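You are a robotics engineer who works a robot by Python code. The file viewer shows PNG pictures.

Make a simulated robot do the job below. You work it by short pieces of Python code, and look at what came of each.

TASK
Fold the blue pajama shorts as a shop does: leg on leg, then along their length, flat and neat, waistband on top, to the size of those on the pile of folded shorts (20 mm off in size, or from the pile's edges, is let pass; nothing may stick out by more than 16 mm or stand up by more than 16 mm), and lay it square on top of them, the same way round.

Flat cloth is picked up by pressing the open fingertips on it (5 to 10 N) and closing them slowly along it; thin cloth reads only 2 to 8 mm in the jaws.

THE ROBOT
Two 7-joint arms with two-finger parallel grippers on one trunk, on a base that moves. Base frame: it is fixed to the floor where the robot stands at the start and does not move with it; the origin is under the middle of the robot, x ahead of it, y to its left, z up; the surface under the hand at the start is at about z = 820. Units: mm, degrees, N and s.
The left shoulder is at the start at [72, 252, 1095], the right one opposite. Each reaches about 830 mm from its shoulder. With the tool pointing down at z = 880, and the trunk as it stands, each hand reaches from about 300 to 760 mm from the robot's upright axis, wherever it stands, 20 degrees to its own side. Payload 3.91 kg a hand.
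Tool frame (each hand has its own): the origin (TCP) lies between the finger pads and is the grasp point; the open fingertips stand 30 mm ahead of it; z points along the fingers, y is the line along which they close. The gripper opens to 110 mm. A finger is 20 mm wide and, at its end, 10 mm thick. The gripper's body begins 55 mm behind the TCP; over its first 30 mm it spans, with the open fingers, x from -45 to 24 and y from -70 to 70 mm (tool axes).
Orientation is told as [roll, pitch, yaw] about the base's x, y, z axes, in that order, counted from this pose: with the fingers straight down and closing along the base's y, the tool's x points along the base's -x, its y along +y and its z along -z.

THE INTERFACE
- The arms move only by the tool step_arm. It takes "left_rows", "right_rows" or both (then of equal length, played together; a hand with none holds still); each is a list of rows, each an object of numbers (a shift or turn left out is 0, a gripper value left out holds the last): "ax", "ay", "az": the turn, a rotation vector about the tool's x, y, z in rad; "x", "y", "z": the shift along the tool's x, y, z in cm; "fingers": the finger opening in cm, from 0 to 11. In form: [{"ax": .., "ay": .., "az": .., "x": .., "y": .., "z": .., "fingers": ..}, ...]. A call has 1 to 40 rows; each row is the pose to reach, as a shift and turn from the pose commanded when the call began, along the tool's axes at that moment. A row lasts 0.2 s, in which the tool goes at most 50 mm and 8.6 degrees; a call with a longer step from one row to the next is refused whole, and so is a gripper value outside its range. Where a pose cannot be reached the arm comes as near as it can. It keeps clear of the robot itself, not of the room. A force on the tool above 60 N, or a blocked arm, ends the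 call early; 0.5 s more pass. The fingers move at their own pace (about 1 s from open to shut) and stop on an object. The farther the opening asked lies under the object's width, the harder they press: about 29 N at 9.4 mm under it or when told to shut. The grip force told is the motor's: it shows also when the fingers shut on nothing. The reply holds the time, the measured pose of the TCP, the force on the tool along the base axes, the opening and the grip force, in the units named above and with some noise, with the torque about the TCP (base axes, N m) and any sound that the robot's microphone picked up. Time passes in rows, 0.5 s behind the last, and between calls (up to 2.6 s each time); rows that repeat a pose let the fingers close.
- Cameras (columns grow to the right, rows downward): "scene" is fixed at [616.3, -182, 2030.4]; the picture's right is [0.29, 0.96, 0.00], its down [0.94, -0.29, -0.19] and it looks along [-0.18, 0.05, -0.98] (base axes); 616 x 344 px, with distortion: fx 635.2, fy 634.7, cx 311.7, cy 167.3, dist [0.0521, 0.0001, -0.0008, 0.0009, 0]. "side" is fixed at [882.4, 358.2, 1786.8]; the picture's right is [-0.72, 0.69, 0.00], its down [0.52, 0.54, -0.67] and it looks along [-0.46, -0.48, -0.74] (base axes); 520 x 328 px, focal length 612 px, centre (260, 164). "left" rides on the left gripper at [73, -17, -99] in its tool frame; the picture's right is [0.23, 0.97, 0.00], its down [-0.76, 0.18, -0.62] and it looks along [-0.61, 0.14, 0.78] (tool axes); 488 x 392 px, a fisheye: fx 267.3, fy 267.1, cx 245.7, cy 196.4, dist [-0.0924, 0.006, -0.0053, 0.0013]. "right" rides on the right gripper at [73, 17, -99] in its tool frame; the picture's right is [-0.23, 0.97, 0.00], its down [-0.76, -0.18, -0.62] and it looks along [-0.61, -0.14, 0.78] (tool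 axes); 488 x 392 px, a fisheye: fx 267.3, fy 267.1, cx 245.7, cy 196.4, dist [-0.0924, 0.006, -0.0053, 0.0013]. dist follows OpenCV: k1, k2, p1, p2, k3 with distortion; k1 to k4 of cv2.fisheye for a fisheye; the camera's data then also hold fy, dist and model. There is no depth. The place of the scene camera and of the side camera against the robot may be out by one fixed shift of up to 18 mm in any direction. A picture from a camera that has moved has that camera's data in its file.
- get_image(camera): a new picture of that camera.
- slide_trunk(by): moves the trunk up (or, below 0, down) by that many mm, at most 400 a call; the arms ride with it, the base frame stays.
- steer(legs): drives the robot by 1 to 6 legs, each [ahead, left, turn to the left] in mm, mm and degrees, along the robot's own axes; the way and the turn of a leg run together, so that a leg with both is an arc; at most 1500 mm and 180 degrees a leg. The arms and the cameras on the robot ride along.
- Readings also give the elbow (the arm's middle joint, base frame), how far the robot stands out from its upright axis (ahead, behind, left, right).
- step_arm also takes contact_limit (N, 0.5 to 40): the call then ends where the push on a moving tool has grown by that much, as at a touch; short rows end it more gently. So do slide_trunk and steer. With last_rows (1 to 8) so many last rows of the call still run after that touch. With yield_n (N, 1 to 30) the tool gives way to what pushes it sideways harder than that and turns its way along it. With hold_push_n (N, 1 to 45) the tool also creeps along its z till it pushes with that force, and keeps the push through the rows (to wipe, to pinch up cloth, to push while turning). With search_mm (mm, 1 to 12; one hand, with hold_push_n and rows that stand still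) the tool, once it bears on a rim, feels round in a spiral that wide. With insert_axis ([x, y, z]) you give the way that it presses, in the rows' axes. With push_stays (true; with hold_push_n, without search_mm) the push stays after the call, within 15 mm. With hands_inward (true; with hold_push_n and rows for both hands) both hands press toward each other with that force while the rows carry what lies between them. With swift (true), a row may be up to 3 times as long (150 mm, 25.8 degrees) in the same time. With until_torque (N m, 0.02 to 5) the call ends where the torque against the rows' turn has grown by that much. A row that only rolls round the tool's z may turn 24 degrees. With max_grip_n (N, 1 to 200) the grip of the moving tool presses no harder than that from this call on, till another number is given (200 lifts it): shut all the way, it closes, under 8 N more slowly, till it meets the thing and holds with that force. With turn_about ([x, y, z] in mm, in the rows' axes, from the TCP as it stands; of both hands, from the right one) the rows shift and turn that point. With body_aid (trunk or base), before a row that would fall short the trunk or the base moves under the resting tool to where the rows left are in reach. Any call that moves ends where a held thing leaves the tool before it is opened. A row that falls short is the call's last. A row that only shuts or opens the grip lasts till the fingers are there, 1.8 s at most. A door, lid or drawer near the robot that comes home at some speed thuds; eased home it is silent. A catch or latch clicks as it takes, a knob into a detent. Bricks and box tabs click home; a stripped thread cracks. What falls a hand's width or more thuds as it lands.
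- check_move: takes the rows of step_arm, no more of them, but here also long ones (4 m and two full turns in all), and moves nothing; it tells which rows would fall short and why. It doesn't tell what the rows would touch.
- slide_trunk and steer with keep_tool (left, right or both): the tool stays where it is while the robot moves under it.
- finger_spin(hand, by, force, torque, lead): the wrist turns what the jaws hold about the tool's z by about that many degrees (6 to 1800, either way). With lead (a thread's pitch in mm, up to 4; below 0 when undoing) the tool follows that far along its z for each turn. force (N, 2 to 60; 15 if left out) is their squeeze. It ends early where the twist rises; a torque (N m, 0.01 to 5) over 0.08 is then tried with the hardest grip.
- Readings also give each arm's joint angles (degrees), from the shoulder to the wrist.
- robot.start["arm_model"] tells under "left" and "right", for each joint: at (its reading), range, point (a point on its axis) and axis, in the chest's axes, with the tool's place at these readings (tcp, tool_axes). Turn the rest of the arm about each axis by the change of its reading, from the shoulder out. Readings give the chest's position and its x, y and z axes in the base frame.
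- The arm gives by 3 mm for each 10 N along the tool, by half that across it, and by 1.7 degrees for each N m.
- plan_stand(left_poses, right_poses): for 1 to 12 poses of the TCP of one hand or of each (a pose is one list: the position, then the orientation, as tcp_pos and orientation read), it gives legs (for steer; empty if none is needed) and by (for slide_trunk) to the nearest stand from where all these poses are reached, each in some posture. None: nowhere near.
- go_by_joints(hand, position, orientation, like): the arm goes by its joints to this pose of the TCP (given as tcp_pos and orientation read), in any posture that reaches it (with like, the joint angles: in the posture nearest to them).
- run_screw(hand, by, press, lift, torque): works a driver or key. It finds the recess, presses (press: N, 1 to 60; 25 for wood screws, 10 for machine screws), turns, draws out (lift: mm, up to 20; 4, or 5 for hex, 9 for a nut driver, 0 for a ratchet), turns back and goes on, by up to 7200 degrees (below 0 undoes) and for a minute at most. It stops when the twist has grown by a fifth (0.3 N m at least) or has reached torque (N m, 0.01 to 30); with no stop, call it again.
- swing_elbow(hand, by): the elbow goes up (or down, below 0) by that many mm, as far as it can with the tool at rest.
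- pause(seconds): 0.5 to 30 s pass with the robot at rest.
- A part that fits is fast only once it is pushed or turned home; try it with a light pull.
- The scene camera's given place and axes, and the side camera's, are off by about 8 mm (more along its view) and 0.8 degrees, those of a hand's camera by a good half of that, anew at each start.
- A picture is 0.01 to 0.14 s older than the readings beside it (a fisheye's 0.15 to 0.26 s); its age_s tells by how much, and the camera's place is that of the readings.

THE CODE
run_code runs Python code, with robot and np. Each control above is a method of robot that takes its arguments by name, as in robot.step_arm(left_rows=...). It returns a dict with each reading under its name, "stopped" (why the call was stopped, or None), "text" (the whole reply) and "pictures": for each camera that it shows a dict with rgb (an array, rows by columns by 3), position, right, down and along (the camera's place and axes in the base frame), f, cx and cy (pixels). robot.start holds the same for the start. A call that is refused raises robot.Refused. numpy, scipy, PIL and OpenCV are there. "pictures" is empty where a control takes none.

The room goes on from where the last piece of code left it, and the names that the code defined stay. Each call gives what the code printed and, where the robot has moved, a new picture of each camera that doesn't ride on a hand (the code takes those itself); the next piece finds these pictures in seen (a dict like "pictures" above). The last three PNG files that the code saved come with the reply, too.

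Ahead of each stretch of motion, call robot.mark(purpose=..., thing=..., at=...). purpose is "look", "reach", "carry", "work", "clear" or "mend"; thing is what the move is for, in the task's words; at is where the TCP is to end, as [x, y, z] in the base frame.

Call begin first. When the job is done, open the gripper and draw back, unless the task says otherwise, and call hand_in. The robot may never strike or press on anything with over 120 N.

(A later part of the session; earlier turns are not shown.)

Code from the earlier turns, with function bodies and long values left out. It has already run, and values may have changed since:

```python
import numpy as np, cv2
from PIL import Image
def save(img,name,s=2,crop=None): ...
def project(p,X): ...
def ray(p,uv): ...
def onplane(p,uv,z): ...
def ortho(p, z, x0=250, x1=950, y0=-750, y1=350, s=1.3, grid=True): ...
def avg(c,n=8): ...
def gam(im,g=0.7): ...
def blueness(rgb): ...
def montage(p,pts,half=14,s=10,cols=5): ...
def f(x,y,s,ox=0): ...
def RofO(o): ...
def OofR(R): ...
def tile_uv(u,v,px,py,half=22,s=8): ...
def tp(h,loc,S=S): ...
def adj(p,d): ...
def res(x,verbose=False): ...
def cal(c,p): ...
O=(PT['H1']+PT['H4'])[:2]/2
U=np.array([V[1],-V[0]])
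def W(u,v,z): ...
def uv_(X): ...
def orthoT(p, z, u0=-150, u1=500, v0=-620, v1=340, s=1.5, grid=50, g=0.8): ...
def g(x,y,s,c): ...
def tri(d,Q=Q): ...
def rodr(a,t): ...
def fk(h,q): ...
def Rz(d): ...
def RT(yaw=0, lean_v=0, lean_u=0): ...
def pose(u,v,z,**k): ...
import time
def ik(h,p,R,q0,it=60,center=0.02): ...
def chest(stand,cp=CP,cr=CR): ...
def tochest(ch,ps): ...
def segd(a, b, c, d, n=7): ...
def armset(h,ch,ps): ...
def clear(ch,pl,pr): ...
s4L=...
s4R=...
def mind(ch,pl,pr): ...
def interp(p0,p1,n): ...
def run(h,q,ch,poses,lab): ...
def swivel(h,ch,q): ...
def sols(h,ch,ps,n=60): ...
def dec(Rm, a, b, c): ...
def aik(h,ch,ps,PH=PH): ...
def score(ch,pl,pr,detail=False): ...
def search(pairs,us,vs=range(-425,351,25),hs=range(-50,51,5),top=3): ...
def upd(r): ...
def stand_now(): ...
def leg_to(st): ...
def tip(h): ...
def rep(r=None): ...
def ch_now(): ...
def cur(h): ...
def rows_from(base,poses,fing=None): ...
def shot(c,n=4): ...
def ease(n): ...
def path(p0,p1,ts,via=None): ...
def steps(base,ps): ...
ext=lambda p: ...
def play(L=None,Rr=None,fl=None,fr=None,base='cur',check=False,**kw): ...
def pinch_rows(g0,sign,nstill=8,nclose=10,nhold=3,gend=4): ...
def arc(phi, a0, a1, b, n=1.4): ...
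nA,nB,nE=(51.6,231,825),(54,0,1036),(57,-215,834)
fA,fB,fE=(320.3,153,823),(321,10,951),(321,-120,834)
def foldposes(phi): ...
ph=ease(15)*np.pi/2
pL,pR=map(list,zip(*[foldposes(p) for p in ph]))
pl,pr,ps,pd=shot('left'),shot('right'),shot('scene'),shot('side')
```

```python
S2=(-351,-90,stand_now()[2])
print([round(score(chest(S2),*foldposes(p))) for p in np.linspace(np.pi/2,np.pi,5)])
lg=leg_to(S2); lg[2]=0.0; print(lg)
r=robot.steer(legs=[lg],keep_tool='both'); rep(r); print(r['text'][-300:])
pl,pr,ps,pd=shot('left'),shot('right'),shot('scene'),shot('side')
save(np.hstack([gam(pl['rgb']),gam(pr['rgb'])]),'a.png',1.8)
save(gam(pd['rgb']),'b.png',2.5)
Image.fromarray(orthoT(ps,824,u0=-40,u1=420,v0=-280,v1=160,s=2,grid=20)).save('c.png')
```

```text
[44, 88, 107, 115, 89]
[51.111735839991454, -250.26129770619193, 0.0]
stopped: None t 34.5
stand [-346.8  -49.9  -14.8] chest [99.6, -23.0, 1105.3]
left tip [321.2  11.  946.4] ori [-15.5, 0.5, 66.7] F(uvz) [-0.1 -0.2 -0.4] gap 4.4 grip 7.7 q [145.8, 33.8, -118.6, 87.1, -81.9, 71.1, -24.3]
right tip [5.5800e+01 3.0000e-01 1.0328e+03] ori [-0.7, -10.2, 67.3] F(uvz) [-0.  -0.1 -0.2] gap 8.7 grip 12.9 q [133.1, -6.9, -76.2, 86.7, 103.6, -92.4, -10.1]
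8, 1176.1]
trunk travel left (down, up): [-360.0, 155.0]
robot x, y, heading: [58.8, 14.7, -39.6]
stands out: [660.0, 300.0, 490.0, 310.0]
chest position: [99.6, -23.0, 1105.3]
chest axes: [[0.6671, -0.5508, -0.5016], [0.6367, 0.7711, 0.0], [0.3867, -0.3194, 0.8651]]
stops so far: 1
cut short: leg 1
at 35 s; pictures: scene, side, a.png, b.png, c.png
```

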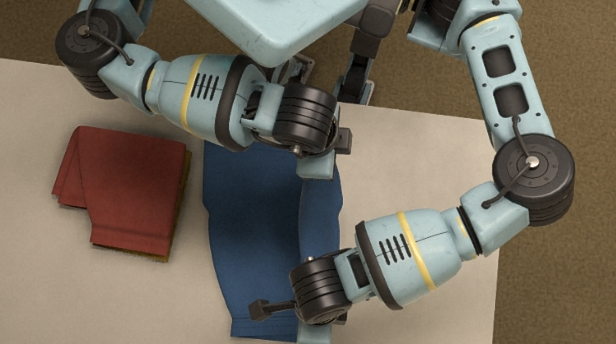

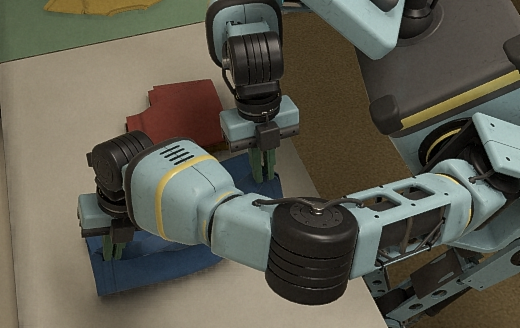

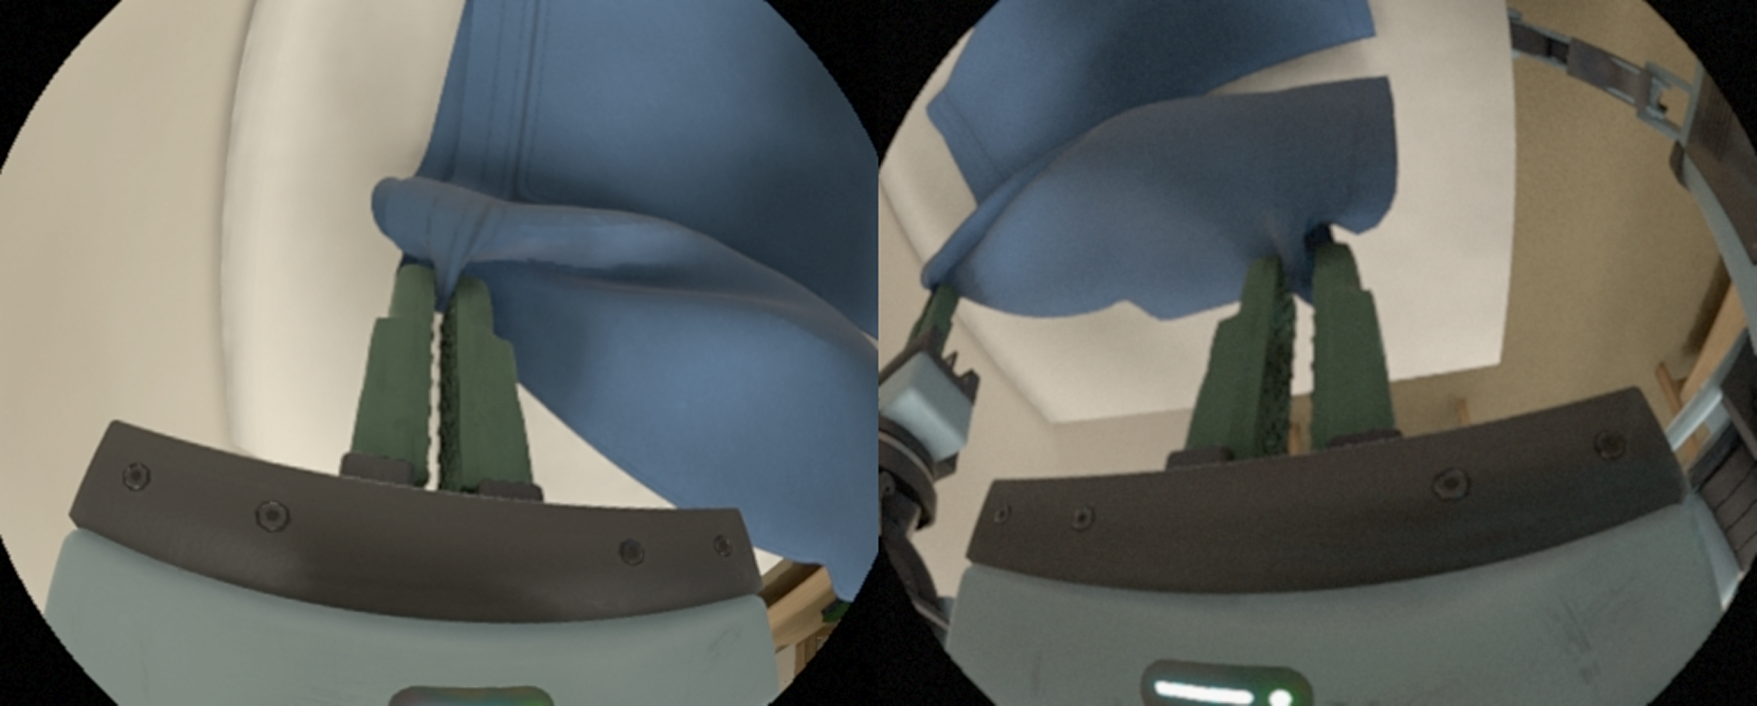

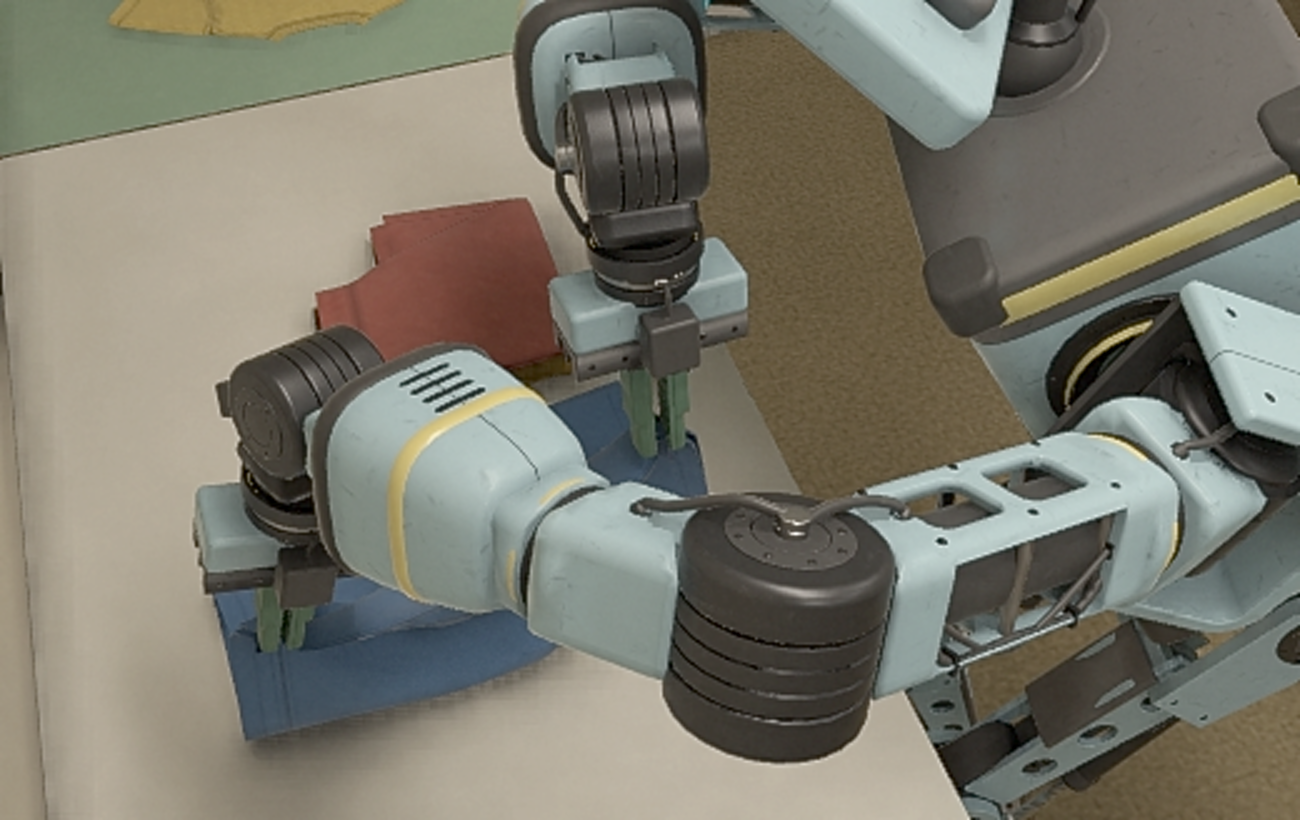

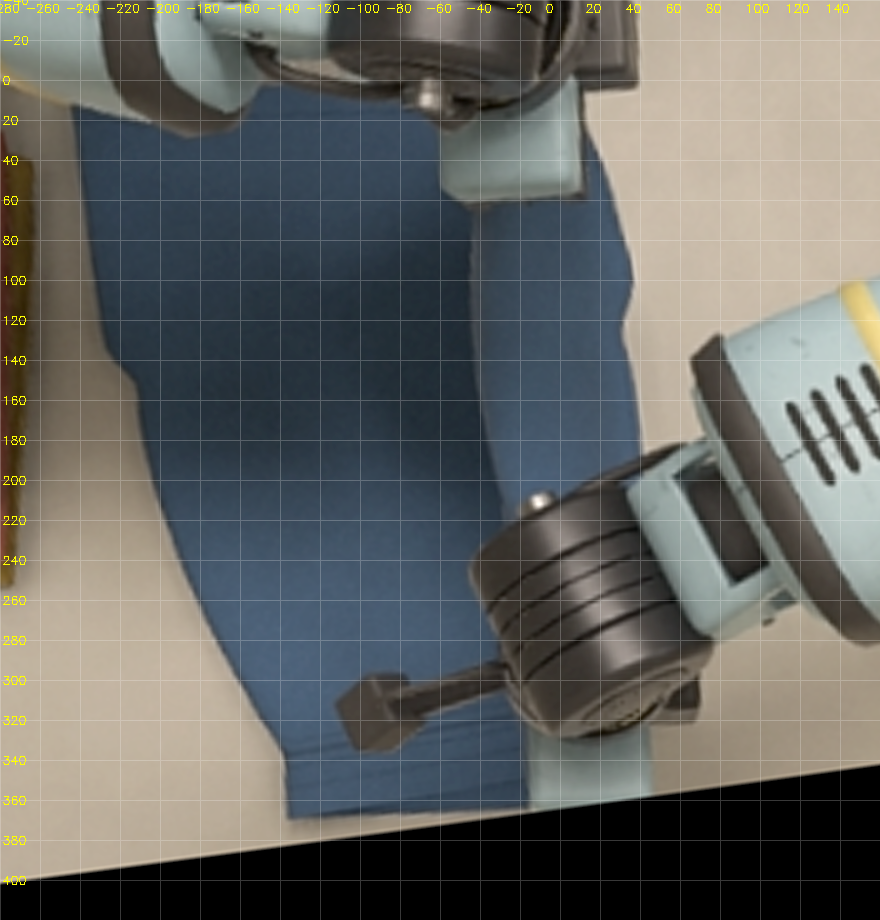

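```python
nB=tuple(tip('right')); fB=tuple(tip('left'))
nE,fE=(57,-188,862),(320,-97,858)
def foldposes(phi):
    t=phi/np.pi; I=lambda *y:float(np.interp(t,[0,.5,1],y))
    return (pose(*arc(phi,fA,fE,fB,1.5),yaw=I(76,92,104),lean_v=I(0,0,-32),lean_u=I(0,-16,-20)),
            pose(*arc(phi,nA,nE,nB,1.4),yaw=I(86,92,97),lean_v=I(0,-10,-40)))
ph=np.pi/2+ease(16)*np.pi/2
pL,pR=map(list,zip(*[foldposes(p) for p in ph]))
print(steps(cur('left'),pL),steps(cur('right'),pR))
print([round(np.linalg.norm(np.array(a[:3])+30*RofO(a[3:])[:,2]-np.array(b[:3])-30*RofO(b[3:])[:,2])) for a,b in zip(pL,pR)])
eL=[pose(320,-122,840,yaw=104,lean_v=-32,lean_u=-20)]; eR=[pose(57,-218,842,yaw=97,lean_v=-40)]
t=robot.check_move(left_rows=rows_from(cur('left'),pL+eL),right_rows=rows_from(cur('right'),pR+eR))['text']; print(t)
if 'every row' in t:
    r=play(pL,pR)
    pl,pr,ps,pd=shot('left'),shot('right'),shot('scene'),shot('side')
    save(np.hstack([gam(pl['rgb']),gam(pr['rgb'])]),'a.png',1.8)
    save(gam(pd['rgb']),'b.png',4,(40,80,340,328))
    Image.fromarray(orthoT(ps,826,u0=-40,u1=420,v0=-280,v1=160,s=2,grid=20)).save('c.png')
```

```text
(np.float64(16.2), np.float64(2.8)) (np.float64(29.3), np.float64(2.5))
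[279, 279, 279, 278, 277, 276, 275, 275, 275, 276, 276, 277, 278, 278, 278, 278]
every row is in reach
stopped: None t 38.5
stand [-346.7  -50.   -14.8] chest [99.5, -22.8, 1105.3]
left tip [319.4 -96.7 858.1] ori [-29.5, -23.6, 91.3] F(uvz) [-0.1 -0.   0.1] gap 4.3 grip 7.4 q [128.1, -6.4, -125.8, 47.5, -88.7, 91.3, -4.8]
right tip [  56.1 -188.3  861.7] ori [-5.7, -39.7, 74.0] F(uvz) [0.5 1.1 1. ] gap 8.7 grip 12.7 q [96.9, 39.5, -73.3, 113.2, 97.9, -65.5, -45.2]
["left joints allow a turn about the tool's z of: [160.0, -170.0]", "right joints allow a turn about the tool's z of: [220.0, -120.0]", 'stops so far: 1']
at 39 s; pictures: scene, side, a.png, b.png, c.png
```

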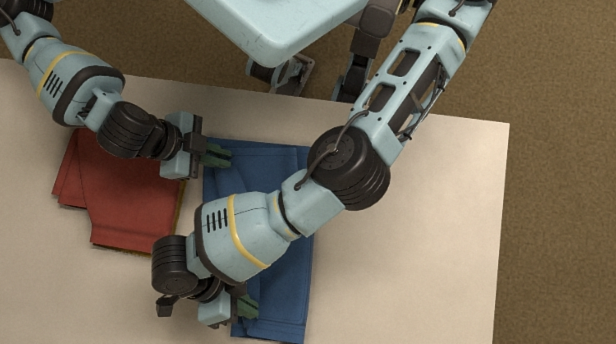

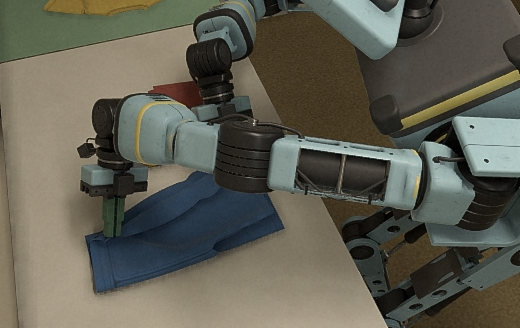

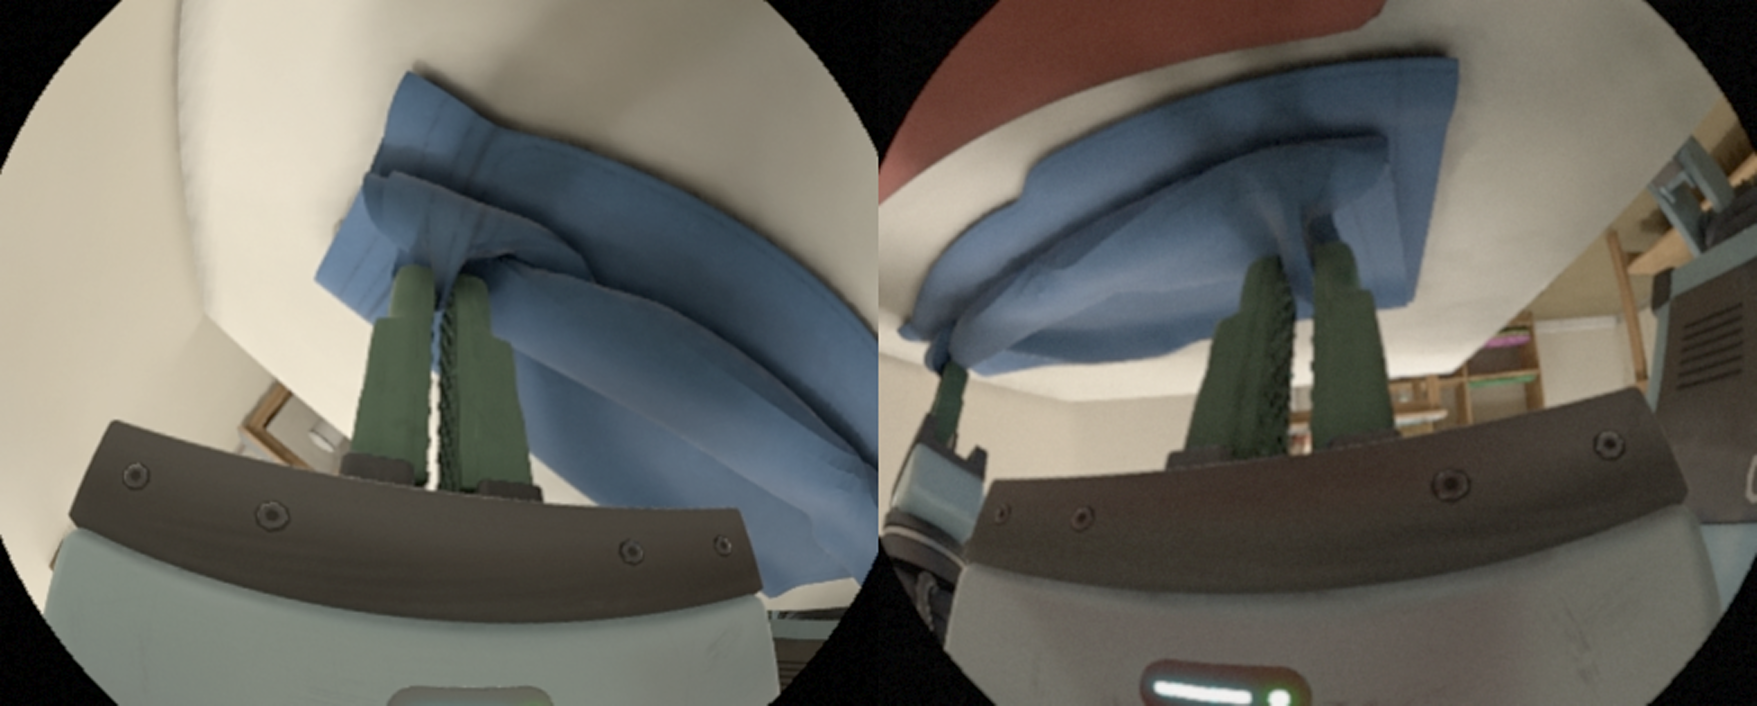

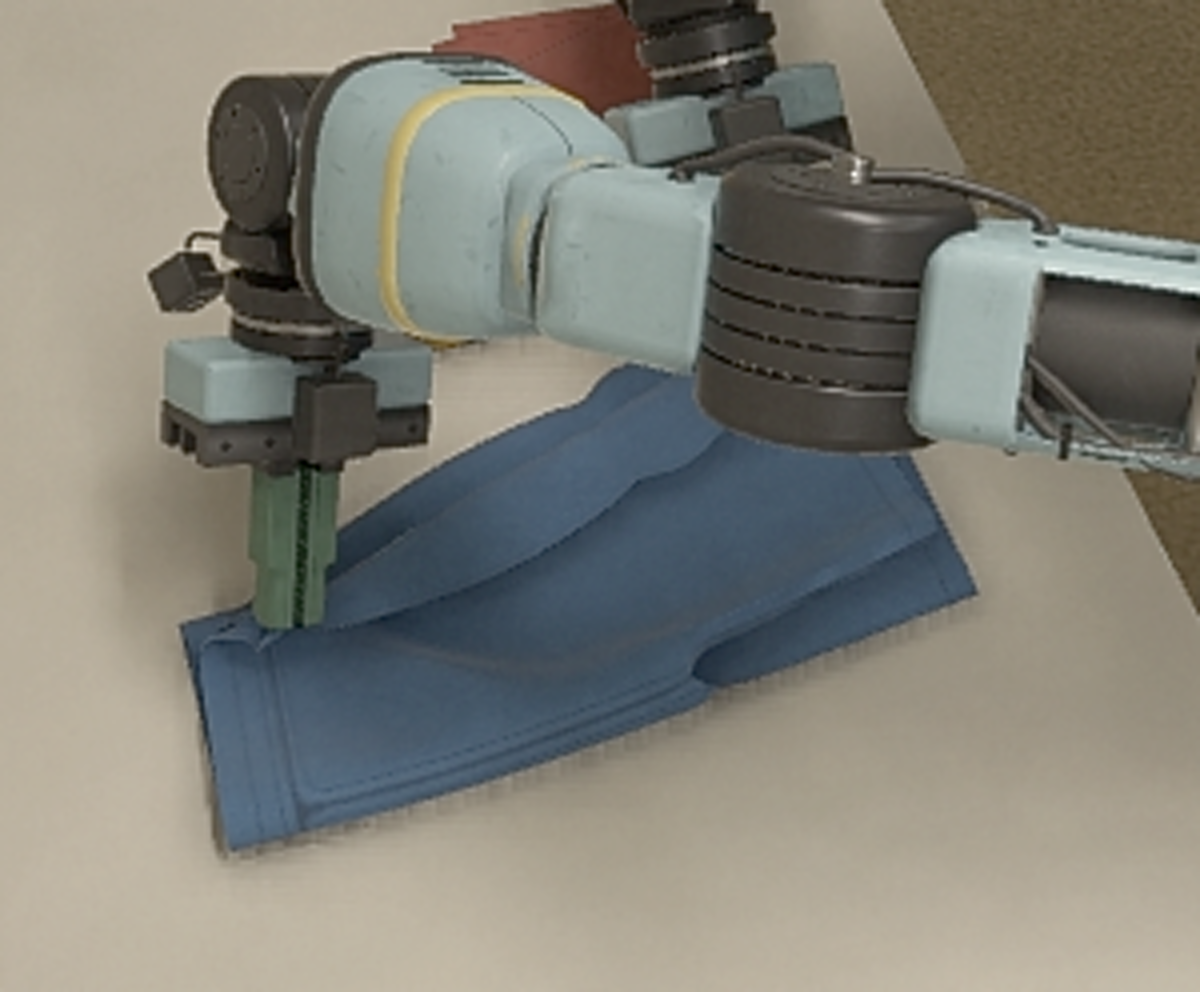

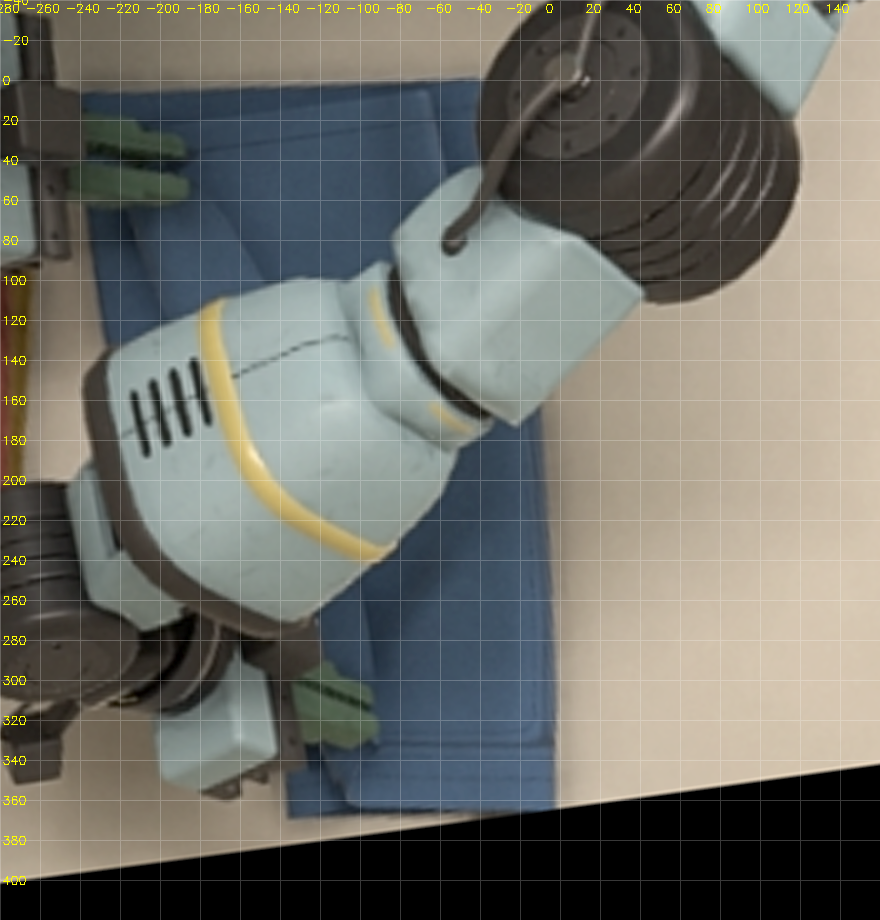

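```python
pl,pr,ps,pd=shot('left',8),shot('right',8),shot('scene',8),shot('side',8)
save(gam(pd['rgb'],0.6),'a.png',7,(70,160,300,310))
save(gam(pl['rgb'],0.6),'b.png',4,(150,20,488,350))
save(gam(pr['rgb'],0.6),'c.png',4.5,(0,15,340,230))
```

```text
at 39 s; pictures: a.png, b.png, c.png
```

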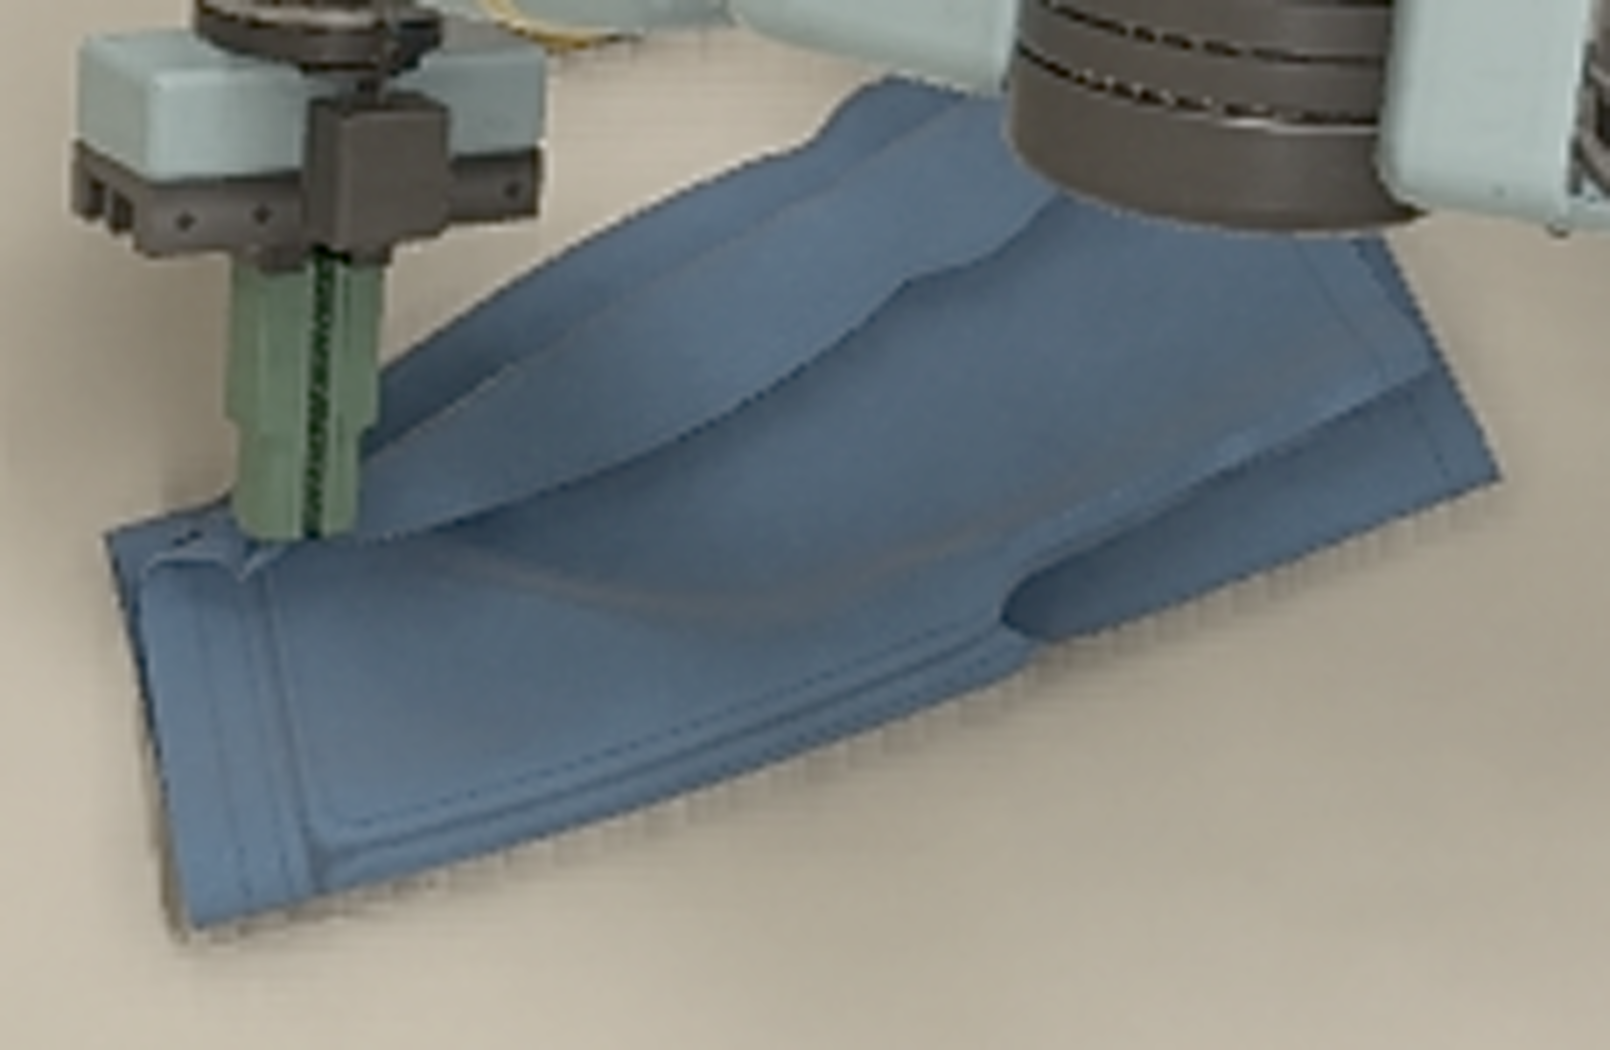

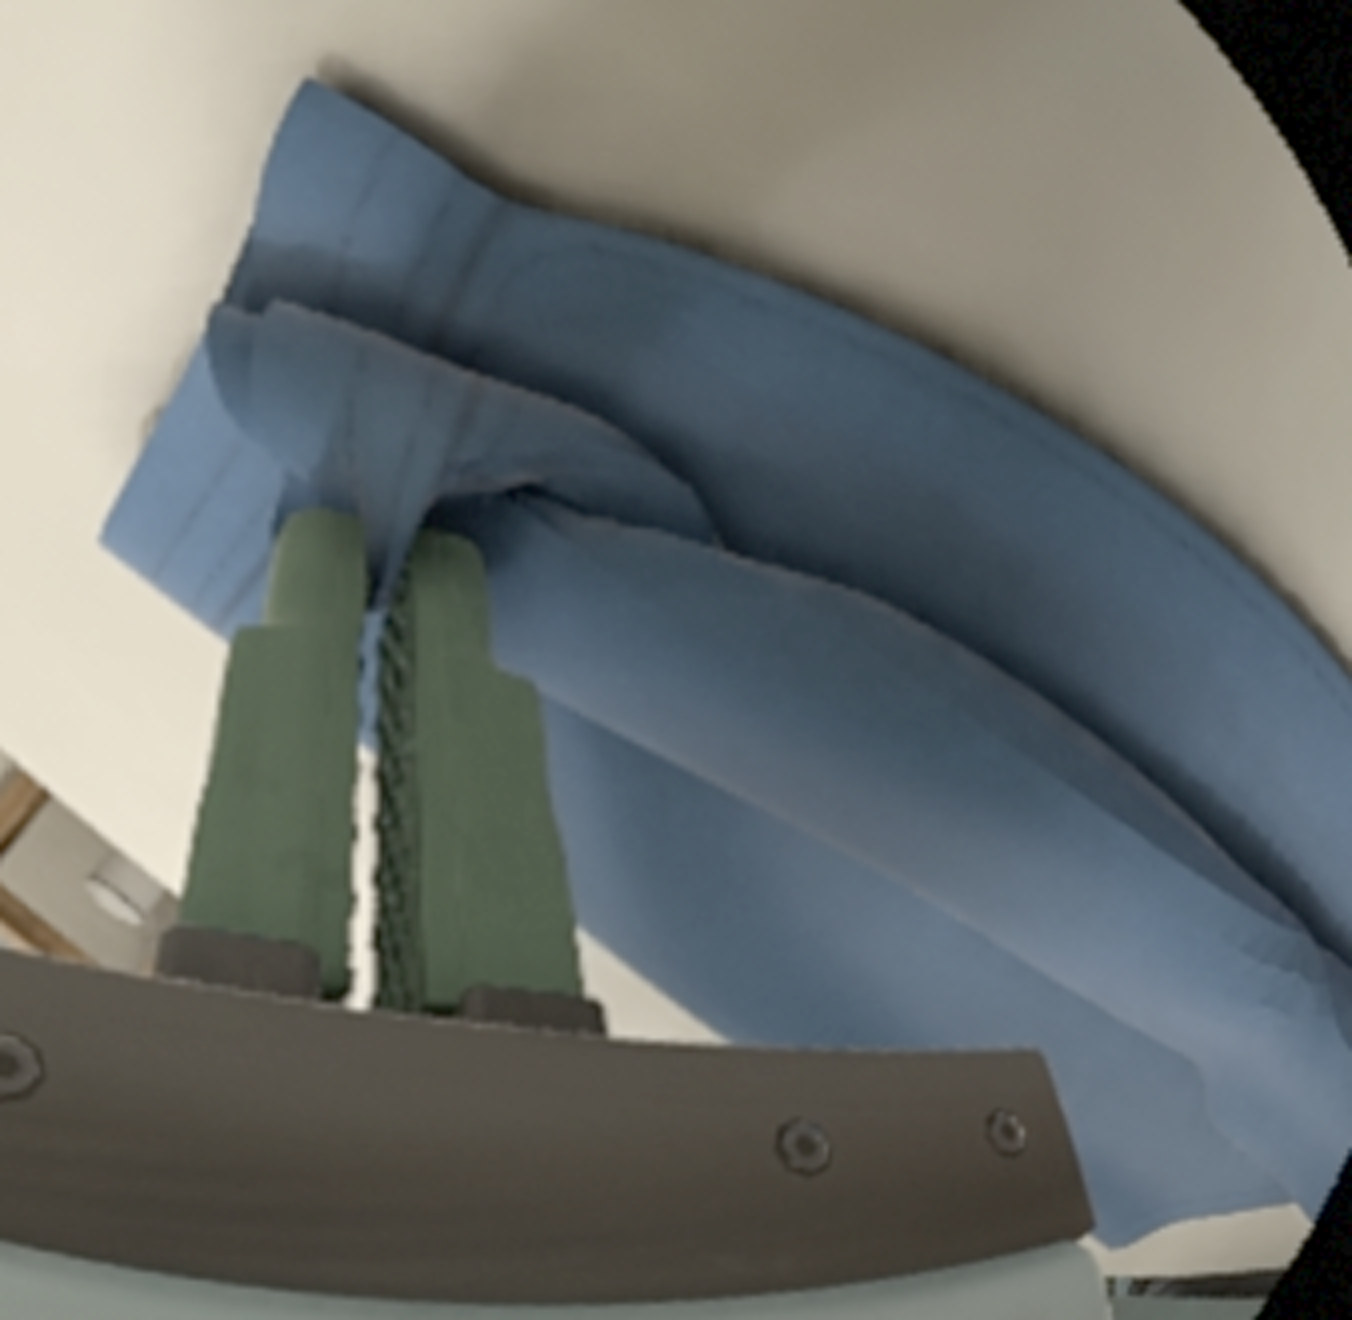

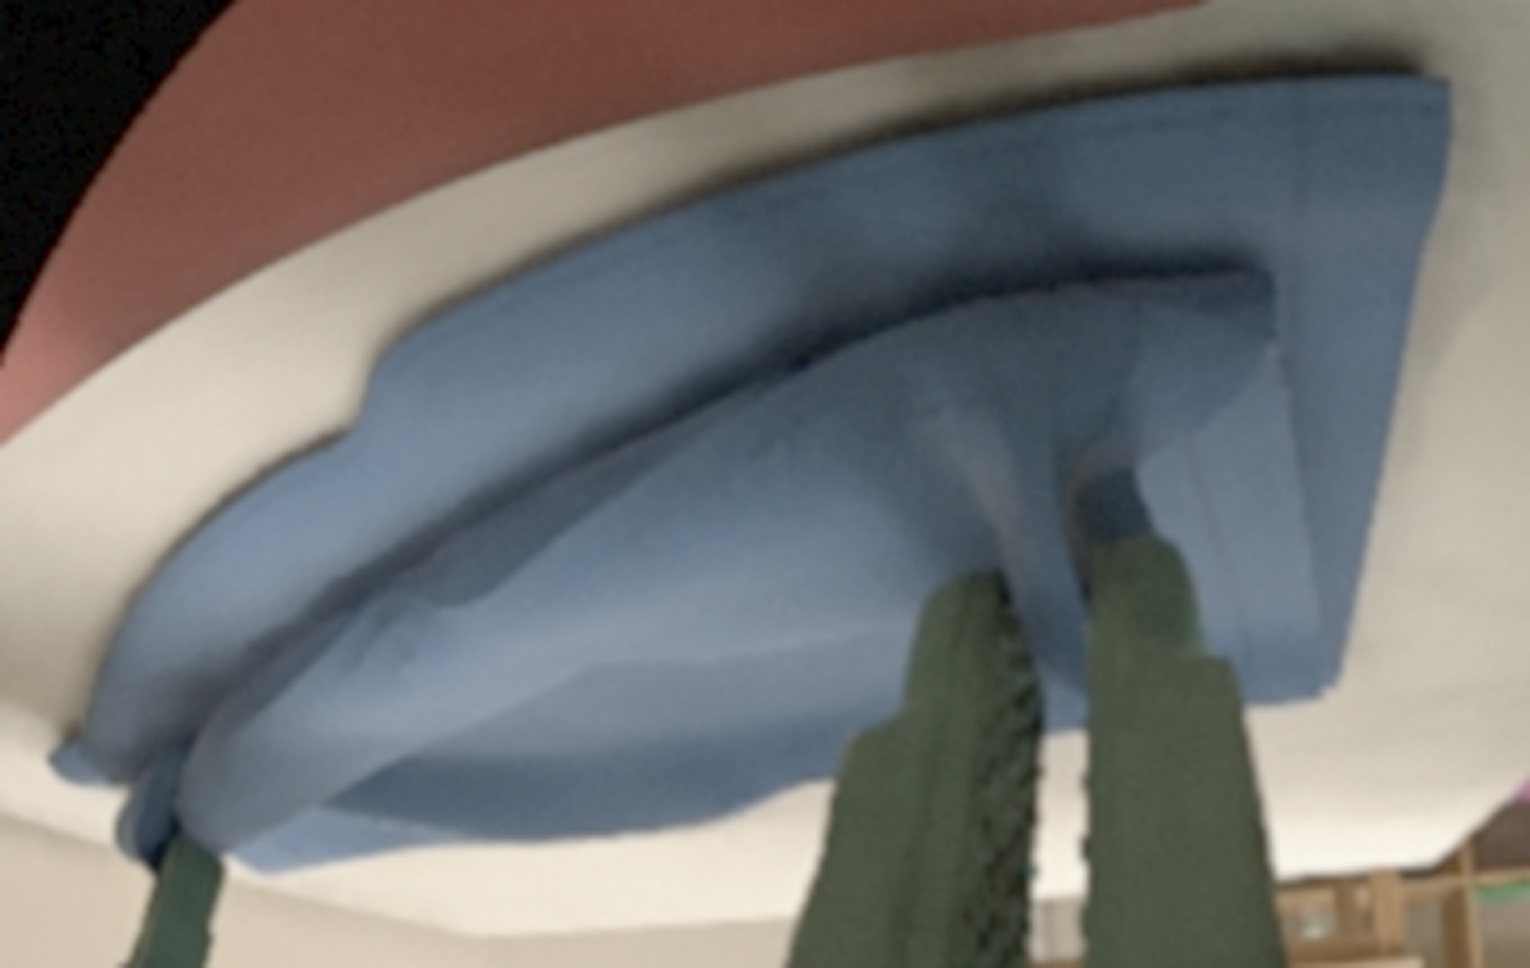

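```python
def strip(x0,hand,T,c=24,mu=0.5,a=5.,release=None,dt=2e-4,snap=()):
    # x0: Nx2 nodes, last 4 are clamped; hand(t)->(v,h,ang) ang = direction of the strip toward its edge
    x=x0.copy(); vel=np.zeros_like(x); g=9810.; B=c**3*g; EA=3e8; out=[]; sn=list(snap)
    for k in range(int(T/dt)):
        t=k*dt; e=np.diff(x,axis=0); l=np.hypot(e[:,0],e[:,1]); d=e/l[:,None]; F=np.zeros_like(x)
        f=(EA*(l-a)/a)[:,None]*d; F[:-1]+=f; F[1:]-=f
        th=np.arctan2(d[:-1,0]*d[1:,1]-d[:-1,1]*d[1:,0],(d[:-1]*d[1:]).sum(1)); M=np.r_[0,B*th/a,0]
        s=(np.diff(M)/l)[:,None]*np.c_[-d[:,1],d[:,0]]; F[1:]+=s; F[:-1]-=s
        vel+=dt*(F/a-[0,g]-12*vel); lap=np.diff(vel,axis=0)*0.02; vel[:-1]+=lap; vel[1:]-=lap
        pen=np.minimum(x[:,1]+dt*vel[:,1],0)/dt; vel[:,1]-=pen; vel[:,0]-=np.sign(vel[:,0])*np.minimum(abs(vel[:,0]),-mu*pen)
        if release is None or t<release:
            v,h,an=hand(t); tg=np.array([v,h])+np.array([-10,-5,0,5.])[:,None]*[np.cos(an),np.sin(an)]; vel[-4:]=(tg-x[-4:])/dt
        x+=dt*vel
        if sn and t>=sn[0]: out.append(x.copy()); sn.pop(0)
    return out+[x]
def mkhand(tab):
    tab=np.array(tab,float); return lambda t:(np.interp(t,tab[:,0],tab[:,1]),np.interp(t,tab[:,0],tab[:,2]),np.radians(np.interp(t,tab[:,0],tab[:,3])))
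def seg(t0,t1,p0,p1,A,B_,E,leans,n):
    return [(t0+(t1-t0)*s,*(lambda q:(q[1],q[2]))(arc(p0+(p1-p0)*s,(0,*A),(0,*E),(0,*B_),n)),leans[0]+(leans[1]-leans[0])*s) for s in np.linspace(0,1,21)]
def draw(curves,name,rng_=(-280,120,-10,240),s=3):
    im=np.full((int((rng_[3]-rng_[2])*s),int((rng_[1]-rng_[0])*s),3),255,np.uint8)
    for v in range(-500,500,20): cv2.line(im,(int((v-rng_[0])*s),0),(int((v-rng_[0])*s),im.shape[0]),(225,225,225)); cv2.putText(im,str(v),(int((v-rng_[0])*s)-12,12),0,.35,(0,0,0))
    for h in range(0,300,20): cv2.line(im,(0,int((rng_[3]-h)*s)),(im.shape[1],int((rng_[3]-h)*s)),(225,225,225))
    for x,col in curves: cv2.polylines(im,[np.c_[(x[:,0]-rng_[0])*s,(rng_[3]-x[:,1])*s].astype(np.int32)],False,col,2)
    Image.fromarray(im).save(name)
cv=[]; t=time.time()
for c,col in((16,(255,0,0)),(22,(0,150,0)),(28,(0,0,255))):
    tab=seg(0,2,0,np.pi/2,(231,0),(0,207),(-188,35),(0,10),1.4)+seg(2.4,4.6,np.pi/2,np.pi,(231,0),(0,207),(-188,35),(10,40),1.4)
    x0=np.c_[np.arange(26,237,5.),np.zeros(43)]
    o=strip(x0,mkhand(tab),5.8,c=c,release=5.0,snap=(2.39,4.99)); cv+=[(x,col) for x in o]; print('hem',c,[x[0].round(0) for x in o],o[1][:,0].min(),o[-1][-1].round())
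    tab=seg(0,2,0,np.pi/2,(143,0),(0,124),(-107,33),(0,0),1.4)+seg(2.4,4.6,np.pi/2,np.pi,(143,0),(0,124),(-107,33),(0,32),1.5)
    x0=np.c_[np.arange(-147,149,5.),np.zeros(60)]
    o=strip(x0,mkhand(tab),5.8,c=c,release=5.0,snap=(2.39,4.99)); cv+=[(x+[0,60],col) for x in o[1:]]; print('waist',c,o[1][:,0].max(),o[-1][[0,-1]].round(),o[-1][:,1].max())
print(time.time()-t); draw(cv,'a.png')
for u in (135,141,147):
    d=ray(pd,[g(1002,608,7,(70,160))])[0]; o=pd['position']; s=((O-o[:2])@U+u)/(d[:2]@U); print('crotch',uv_(o+s*d).round(1))
Qn={'side':pd,'left':pl,'right':pr,'scene':ps}
for nm,d in {'foldcorner':dict(side=g(192,928,7,(70,160)),left=g(100,540,4,(150,20))),'notch':dict(side=g(905,283,7,(70,160)),right=g(592,660,4.5,(0,15)),left=g(1195,1065,4,(150,20)))}.items():
    X,e=tri(d,Qn); print(nm,uv_(X).round(1),e.round(1))
```

```text
hem 16 [array([-15.,  10.]), array([-23.,  -0.]), array([-23.,  -0.])] -198.21465086823434 [-233.    0.]
waist 16 -14.314387163449192 [[-147.    0.]
 [-166.    0.]] 14.085542456982049
hem 22 [array([-19.,  11.]), array([-27.,   0.]), array([-27.,   0.])] -199.88302447771676 [-237.    0.]
waist 22 -19.437273777084545 [[-148.    0.]
 [-171.    0.]] 19.823712514131774
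hem 28 [array([-23.,  13.]), array([-33.,  -0.]), array([-33.,  -0.])] -203.160004899608 [-243.   -0.]
waist 28 -23.735225024616863 [[-149.    0.]
 [-174.    0.]] 25.106538889663828
12.256843328475952
crotch [135.  -72.7 765.6]
crotch [141.  -41.4 812. ]
crotch [147.  -10.1 858.3]
foldcorner [366.7   2.8 837.9] [-2.2  0.1  1.   0.7]
notch [ 145.4 -144.5  840.5] [-3.2 -2.2  3.6  3.8  1.6 -4.1]
at 39 s; pictures: a.png
```

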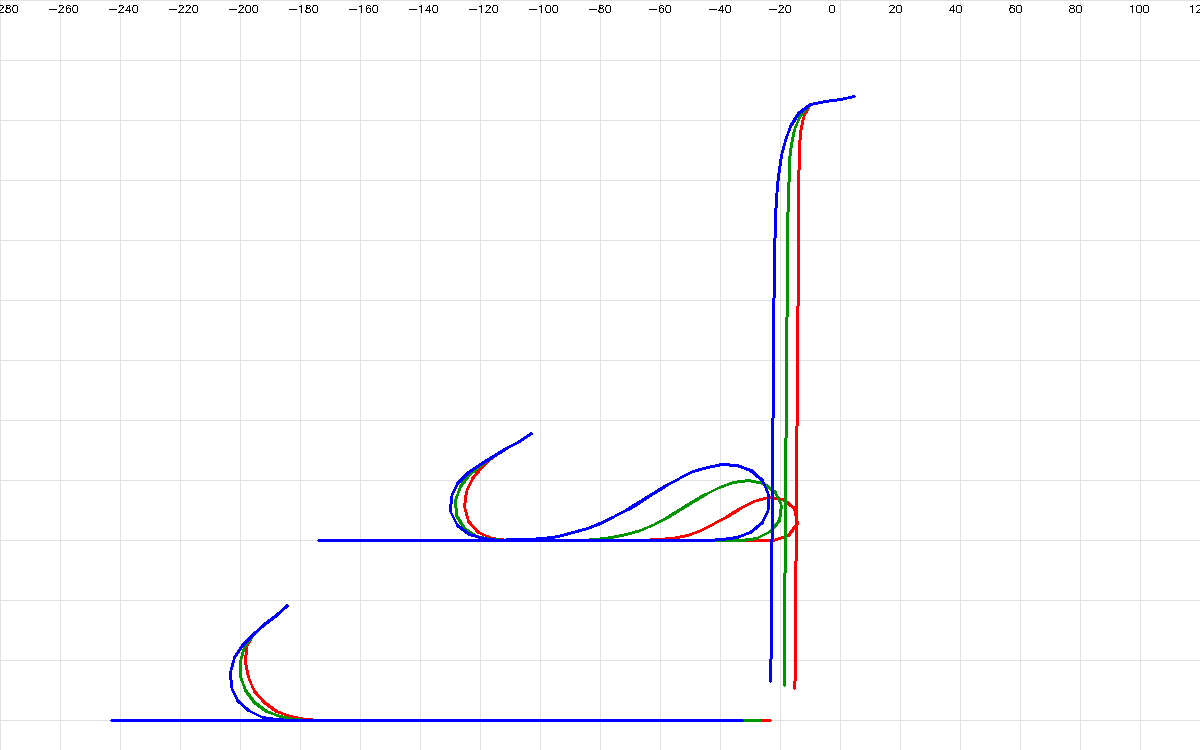

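```python
from scipy.interpolate import PchipInterpolator
def spl(keys,n):
    keys=np.array(keys,float); f=PchipInterpolator(keys[:,0],keys[:,1:]); return f(np.linspace(keys[0,0],keys[-1,0],n+1)[1:])
def toposes(A): return [pose(a[0],a[1],a[2],yaw=a[3],lean_v=a[4],lean_u=a[5]) for a in A]
# t,u,v,z,yaw,lean_v,lean_u
kR=[(0,56,-188,862,97,-40,0),(.35,56,-165,885,96,-40,0),(1.2,55,-75,965,95,-38,0),(2.0,54,0,1024,93,-35,0),(2.5,53,22,1033,93,-35,0),(2.9,53,4,1022,93,-36,0),(3.2,53,-20,1004,93,-38,0),(3.6,53,-54,974,94,-40,0),(4.2,53,-108,924,95,-44,0),(5.2,53,-158,864,96,-48,0)]
kL=[(0,319.5,-97,858,104,-32,-20),(.35,320,-86,872,103,-32,-20),(1.2,321,-35,915,100,-30,-18),(2.0,322,12,944,96,-28,-16),(2.5,322,24,949,95,-28,-16),(2.9,322,14,944,96,-29,-16),(3.2,322,0,936,97,-30,-16),(3.6,322,-19,922,99,-33,-17),(4.2,321,-48,895,101,-36,-18),(5.2,320,-79,860,104,-40,-20)]
aL,aR=spl(kL,26),spl(kR,26); pL,pR=toposes(aL),toposes(aR)
print(steps(cur('left'),pL),steps(cur('right'),pR),np.linalg.norm(aL[:,:3]-aR[:,:3],axis=1).round())
t=robot.check_move(left_rows=rows_from(cur('left'),pL),right_rows=rows_from(cur('right'),pR))['text']; print(t)
def look(z=826,v0=-280,v1=60,u0=-40,u1=400):
    global pl,pr,ps,pd
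    pl,pr,ps,pd=shot('left'),shot('right'),shot('scene'),shot('side')
    save(np.hstack([gam(pl['rgb']),gam(pr['rgb'])]),'a.png',1.8)
    save(gam(pd['rgb'],.6),'b.png',4.5,(60,60,320,310))
    Image.fromarray(np.hstack([orthoT(p,z,u0=u0,u1=u1,v0=v0,v1=v1,s=2.4,grid=20,g=.65) for p in(ps,pd)])).save('c.png')
if 'every row' in t:
    robot.mark(purpose='mend',thing='blue pajama shorts (top leg lay too far over)',at=[float(x) for x in pR[-1][:3]])
    r=play(pL,pR,base='cmd'); look()
```

```text
(np.float64(17.4), np.float64(2.1)) (np.float64(30.8), np.float64(1.5)) [277. 275. 274. 273. 273. 274. 275. 277. 279. 280. 281. 282. 282. 281.
 280. 278. 277. 276. 276. 276. 276. 277. 277. 278. 278. 278.]
every row is in reach
stopped: None t 44.3
stand [-346.7  -50.   -14.8] chest [99.6, -22.8, 1105.3]
left tip [319.3 -79.7 860.2] ori [-33.5, -30.4, 95.6] F(uvz) [-0.2  0.1 -0.4] gap 4.3 grip 7.5 q [125.3, -9.6, -128.0, 40.7, -90.7, 97.5, -7.9]
right tip [  52.6 -158.1  863.8] ori [-6.6, -47.5, 73.9] F(uvz) [0.4 1.1 1.2] gap 8.7 grip 13.6 q [91.7, 37.9, -70.5, 113.3, 98.9, -60.6, -46.0]
["left joints allow a turn about the tool's z of: [160.0, -180.0]", "right joints allow a turn about the tool's z of: [260.0, -120.0]", 'stops so far: 1']
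at 44 s; pictures: scene, side, a.png, b.png, c.png
```

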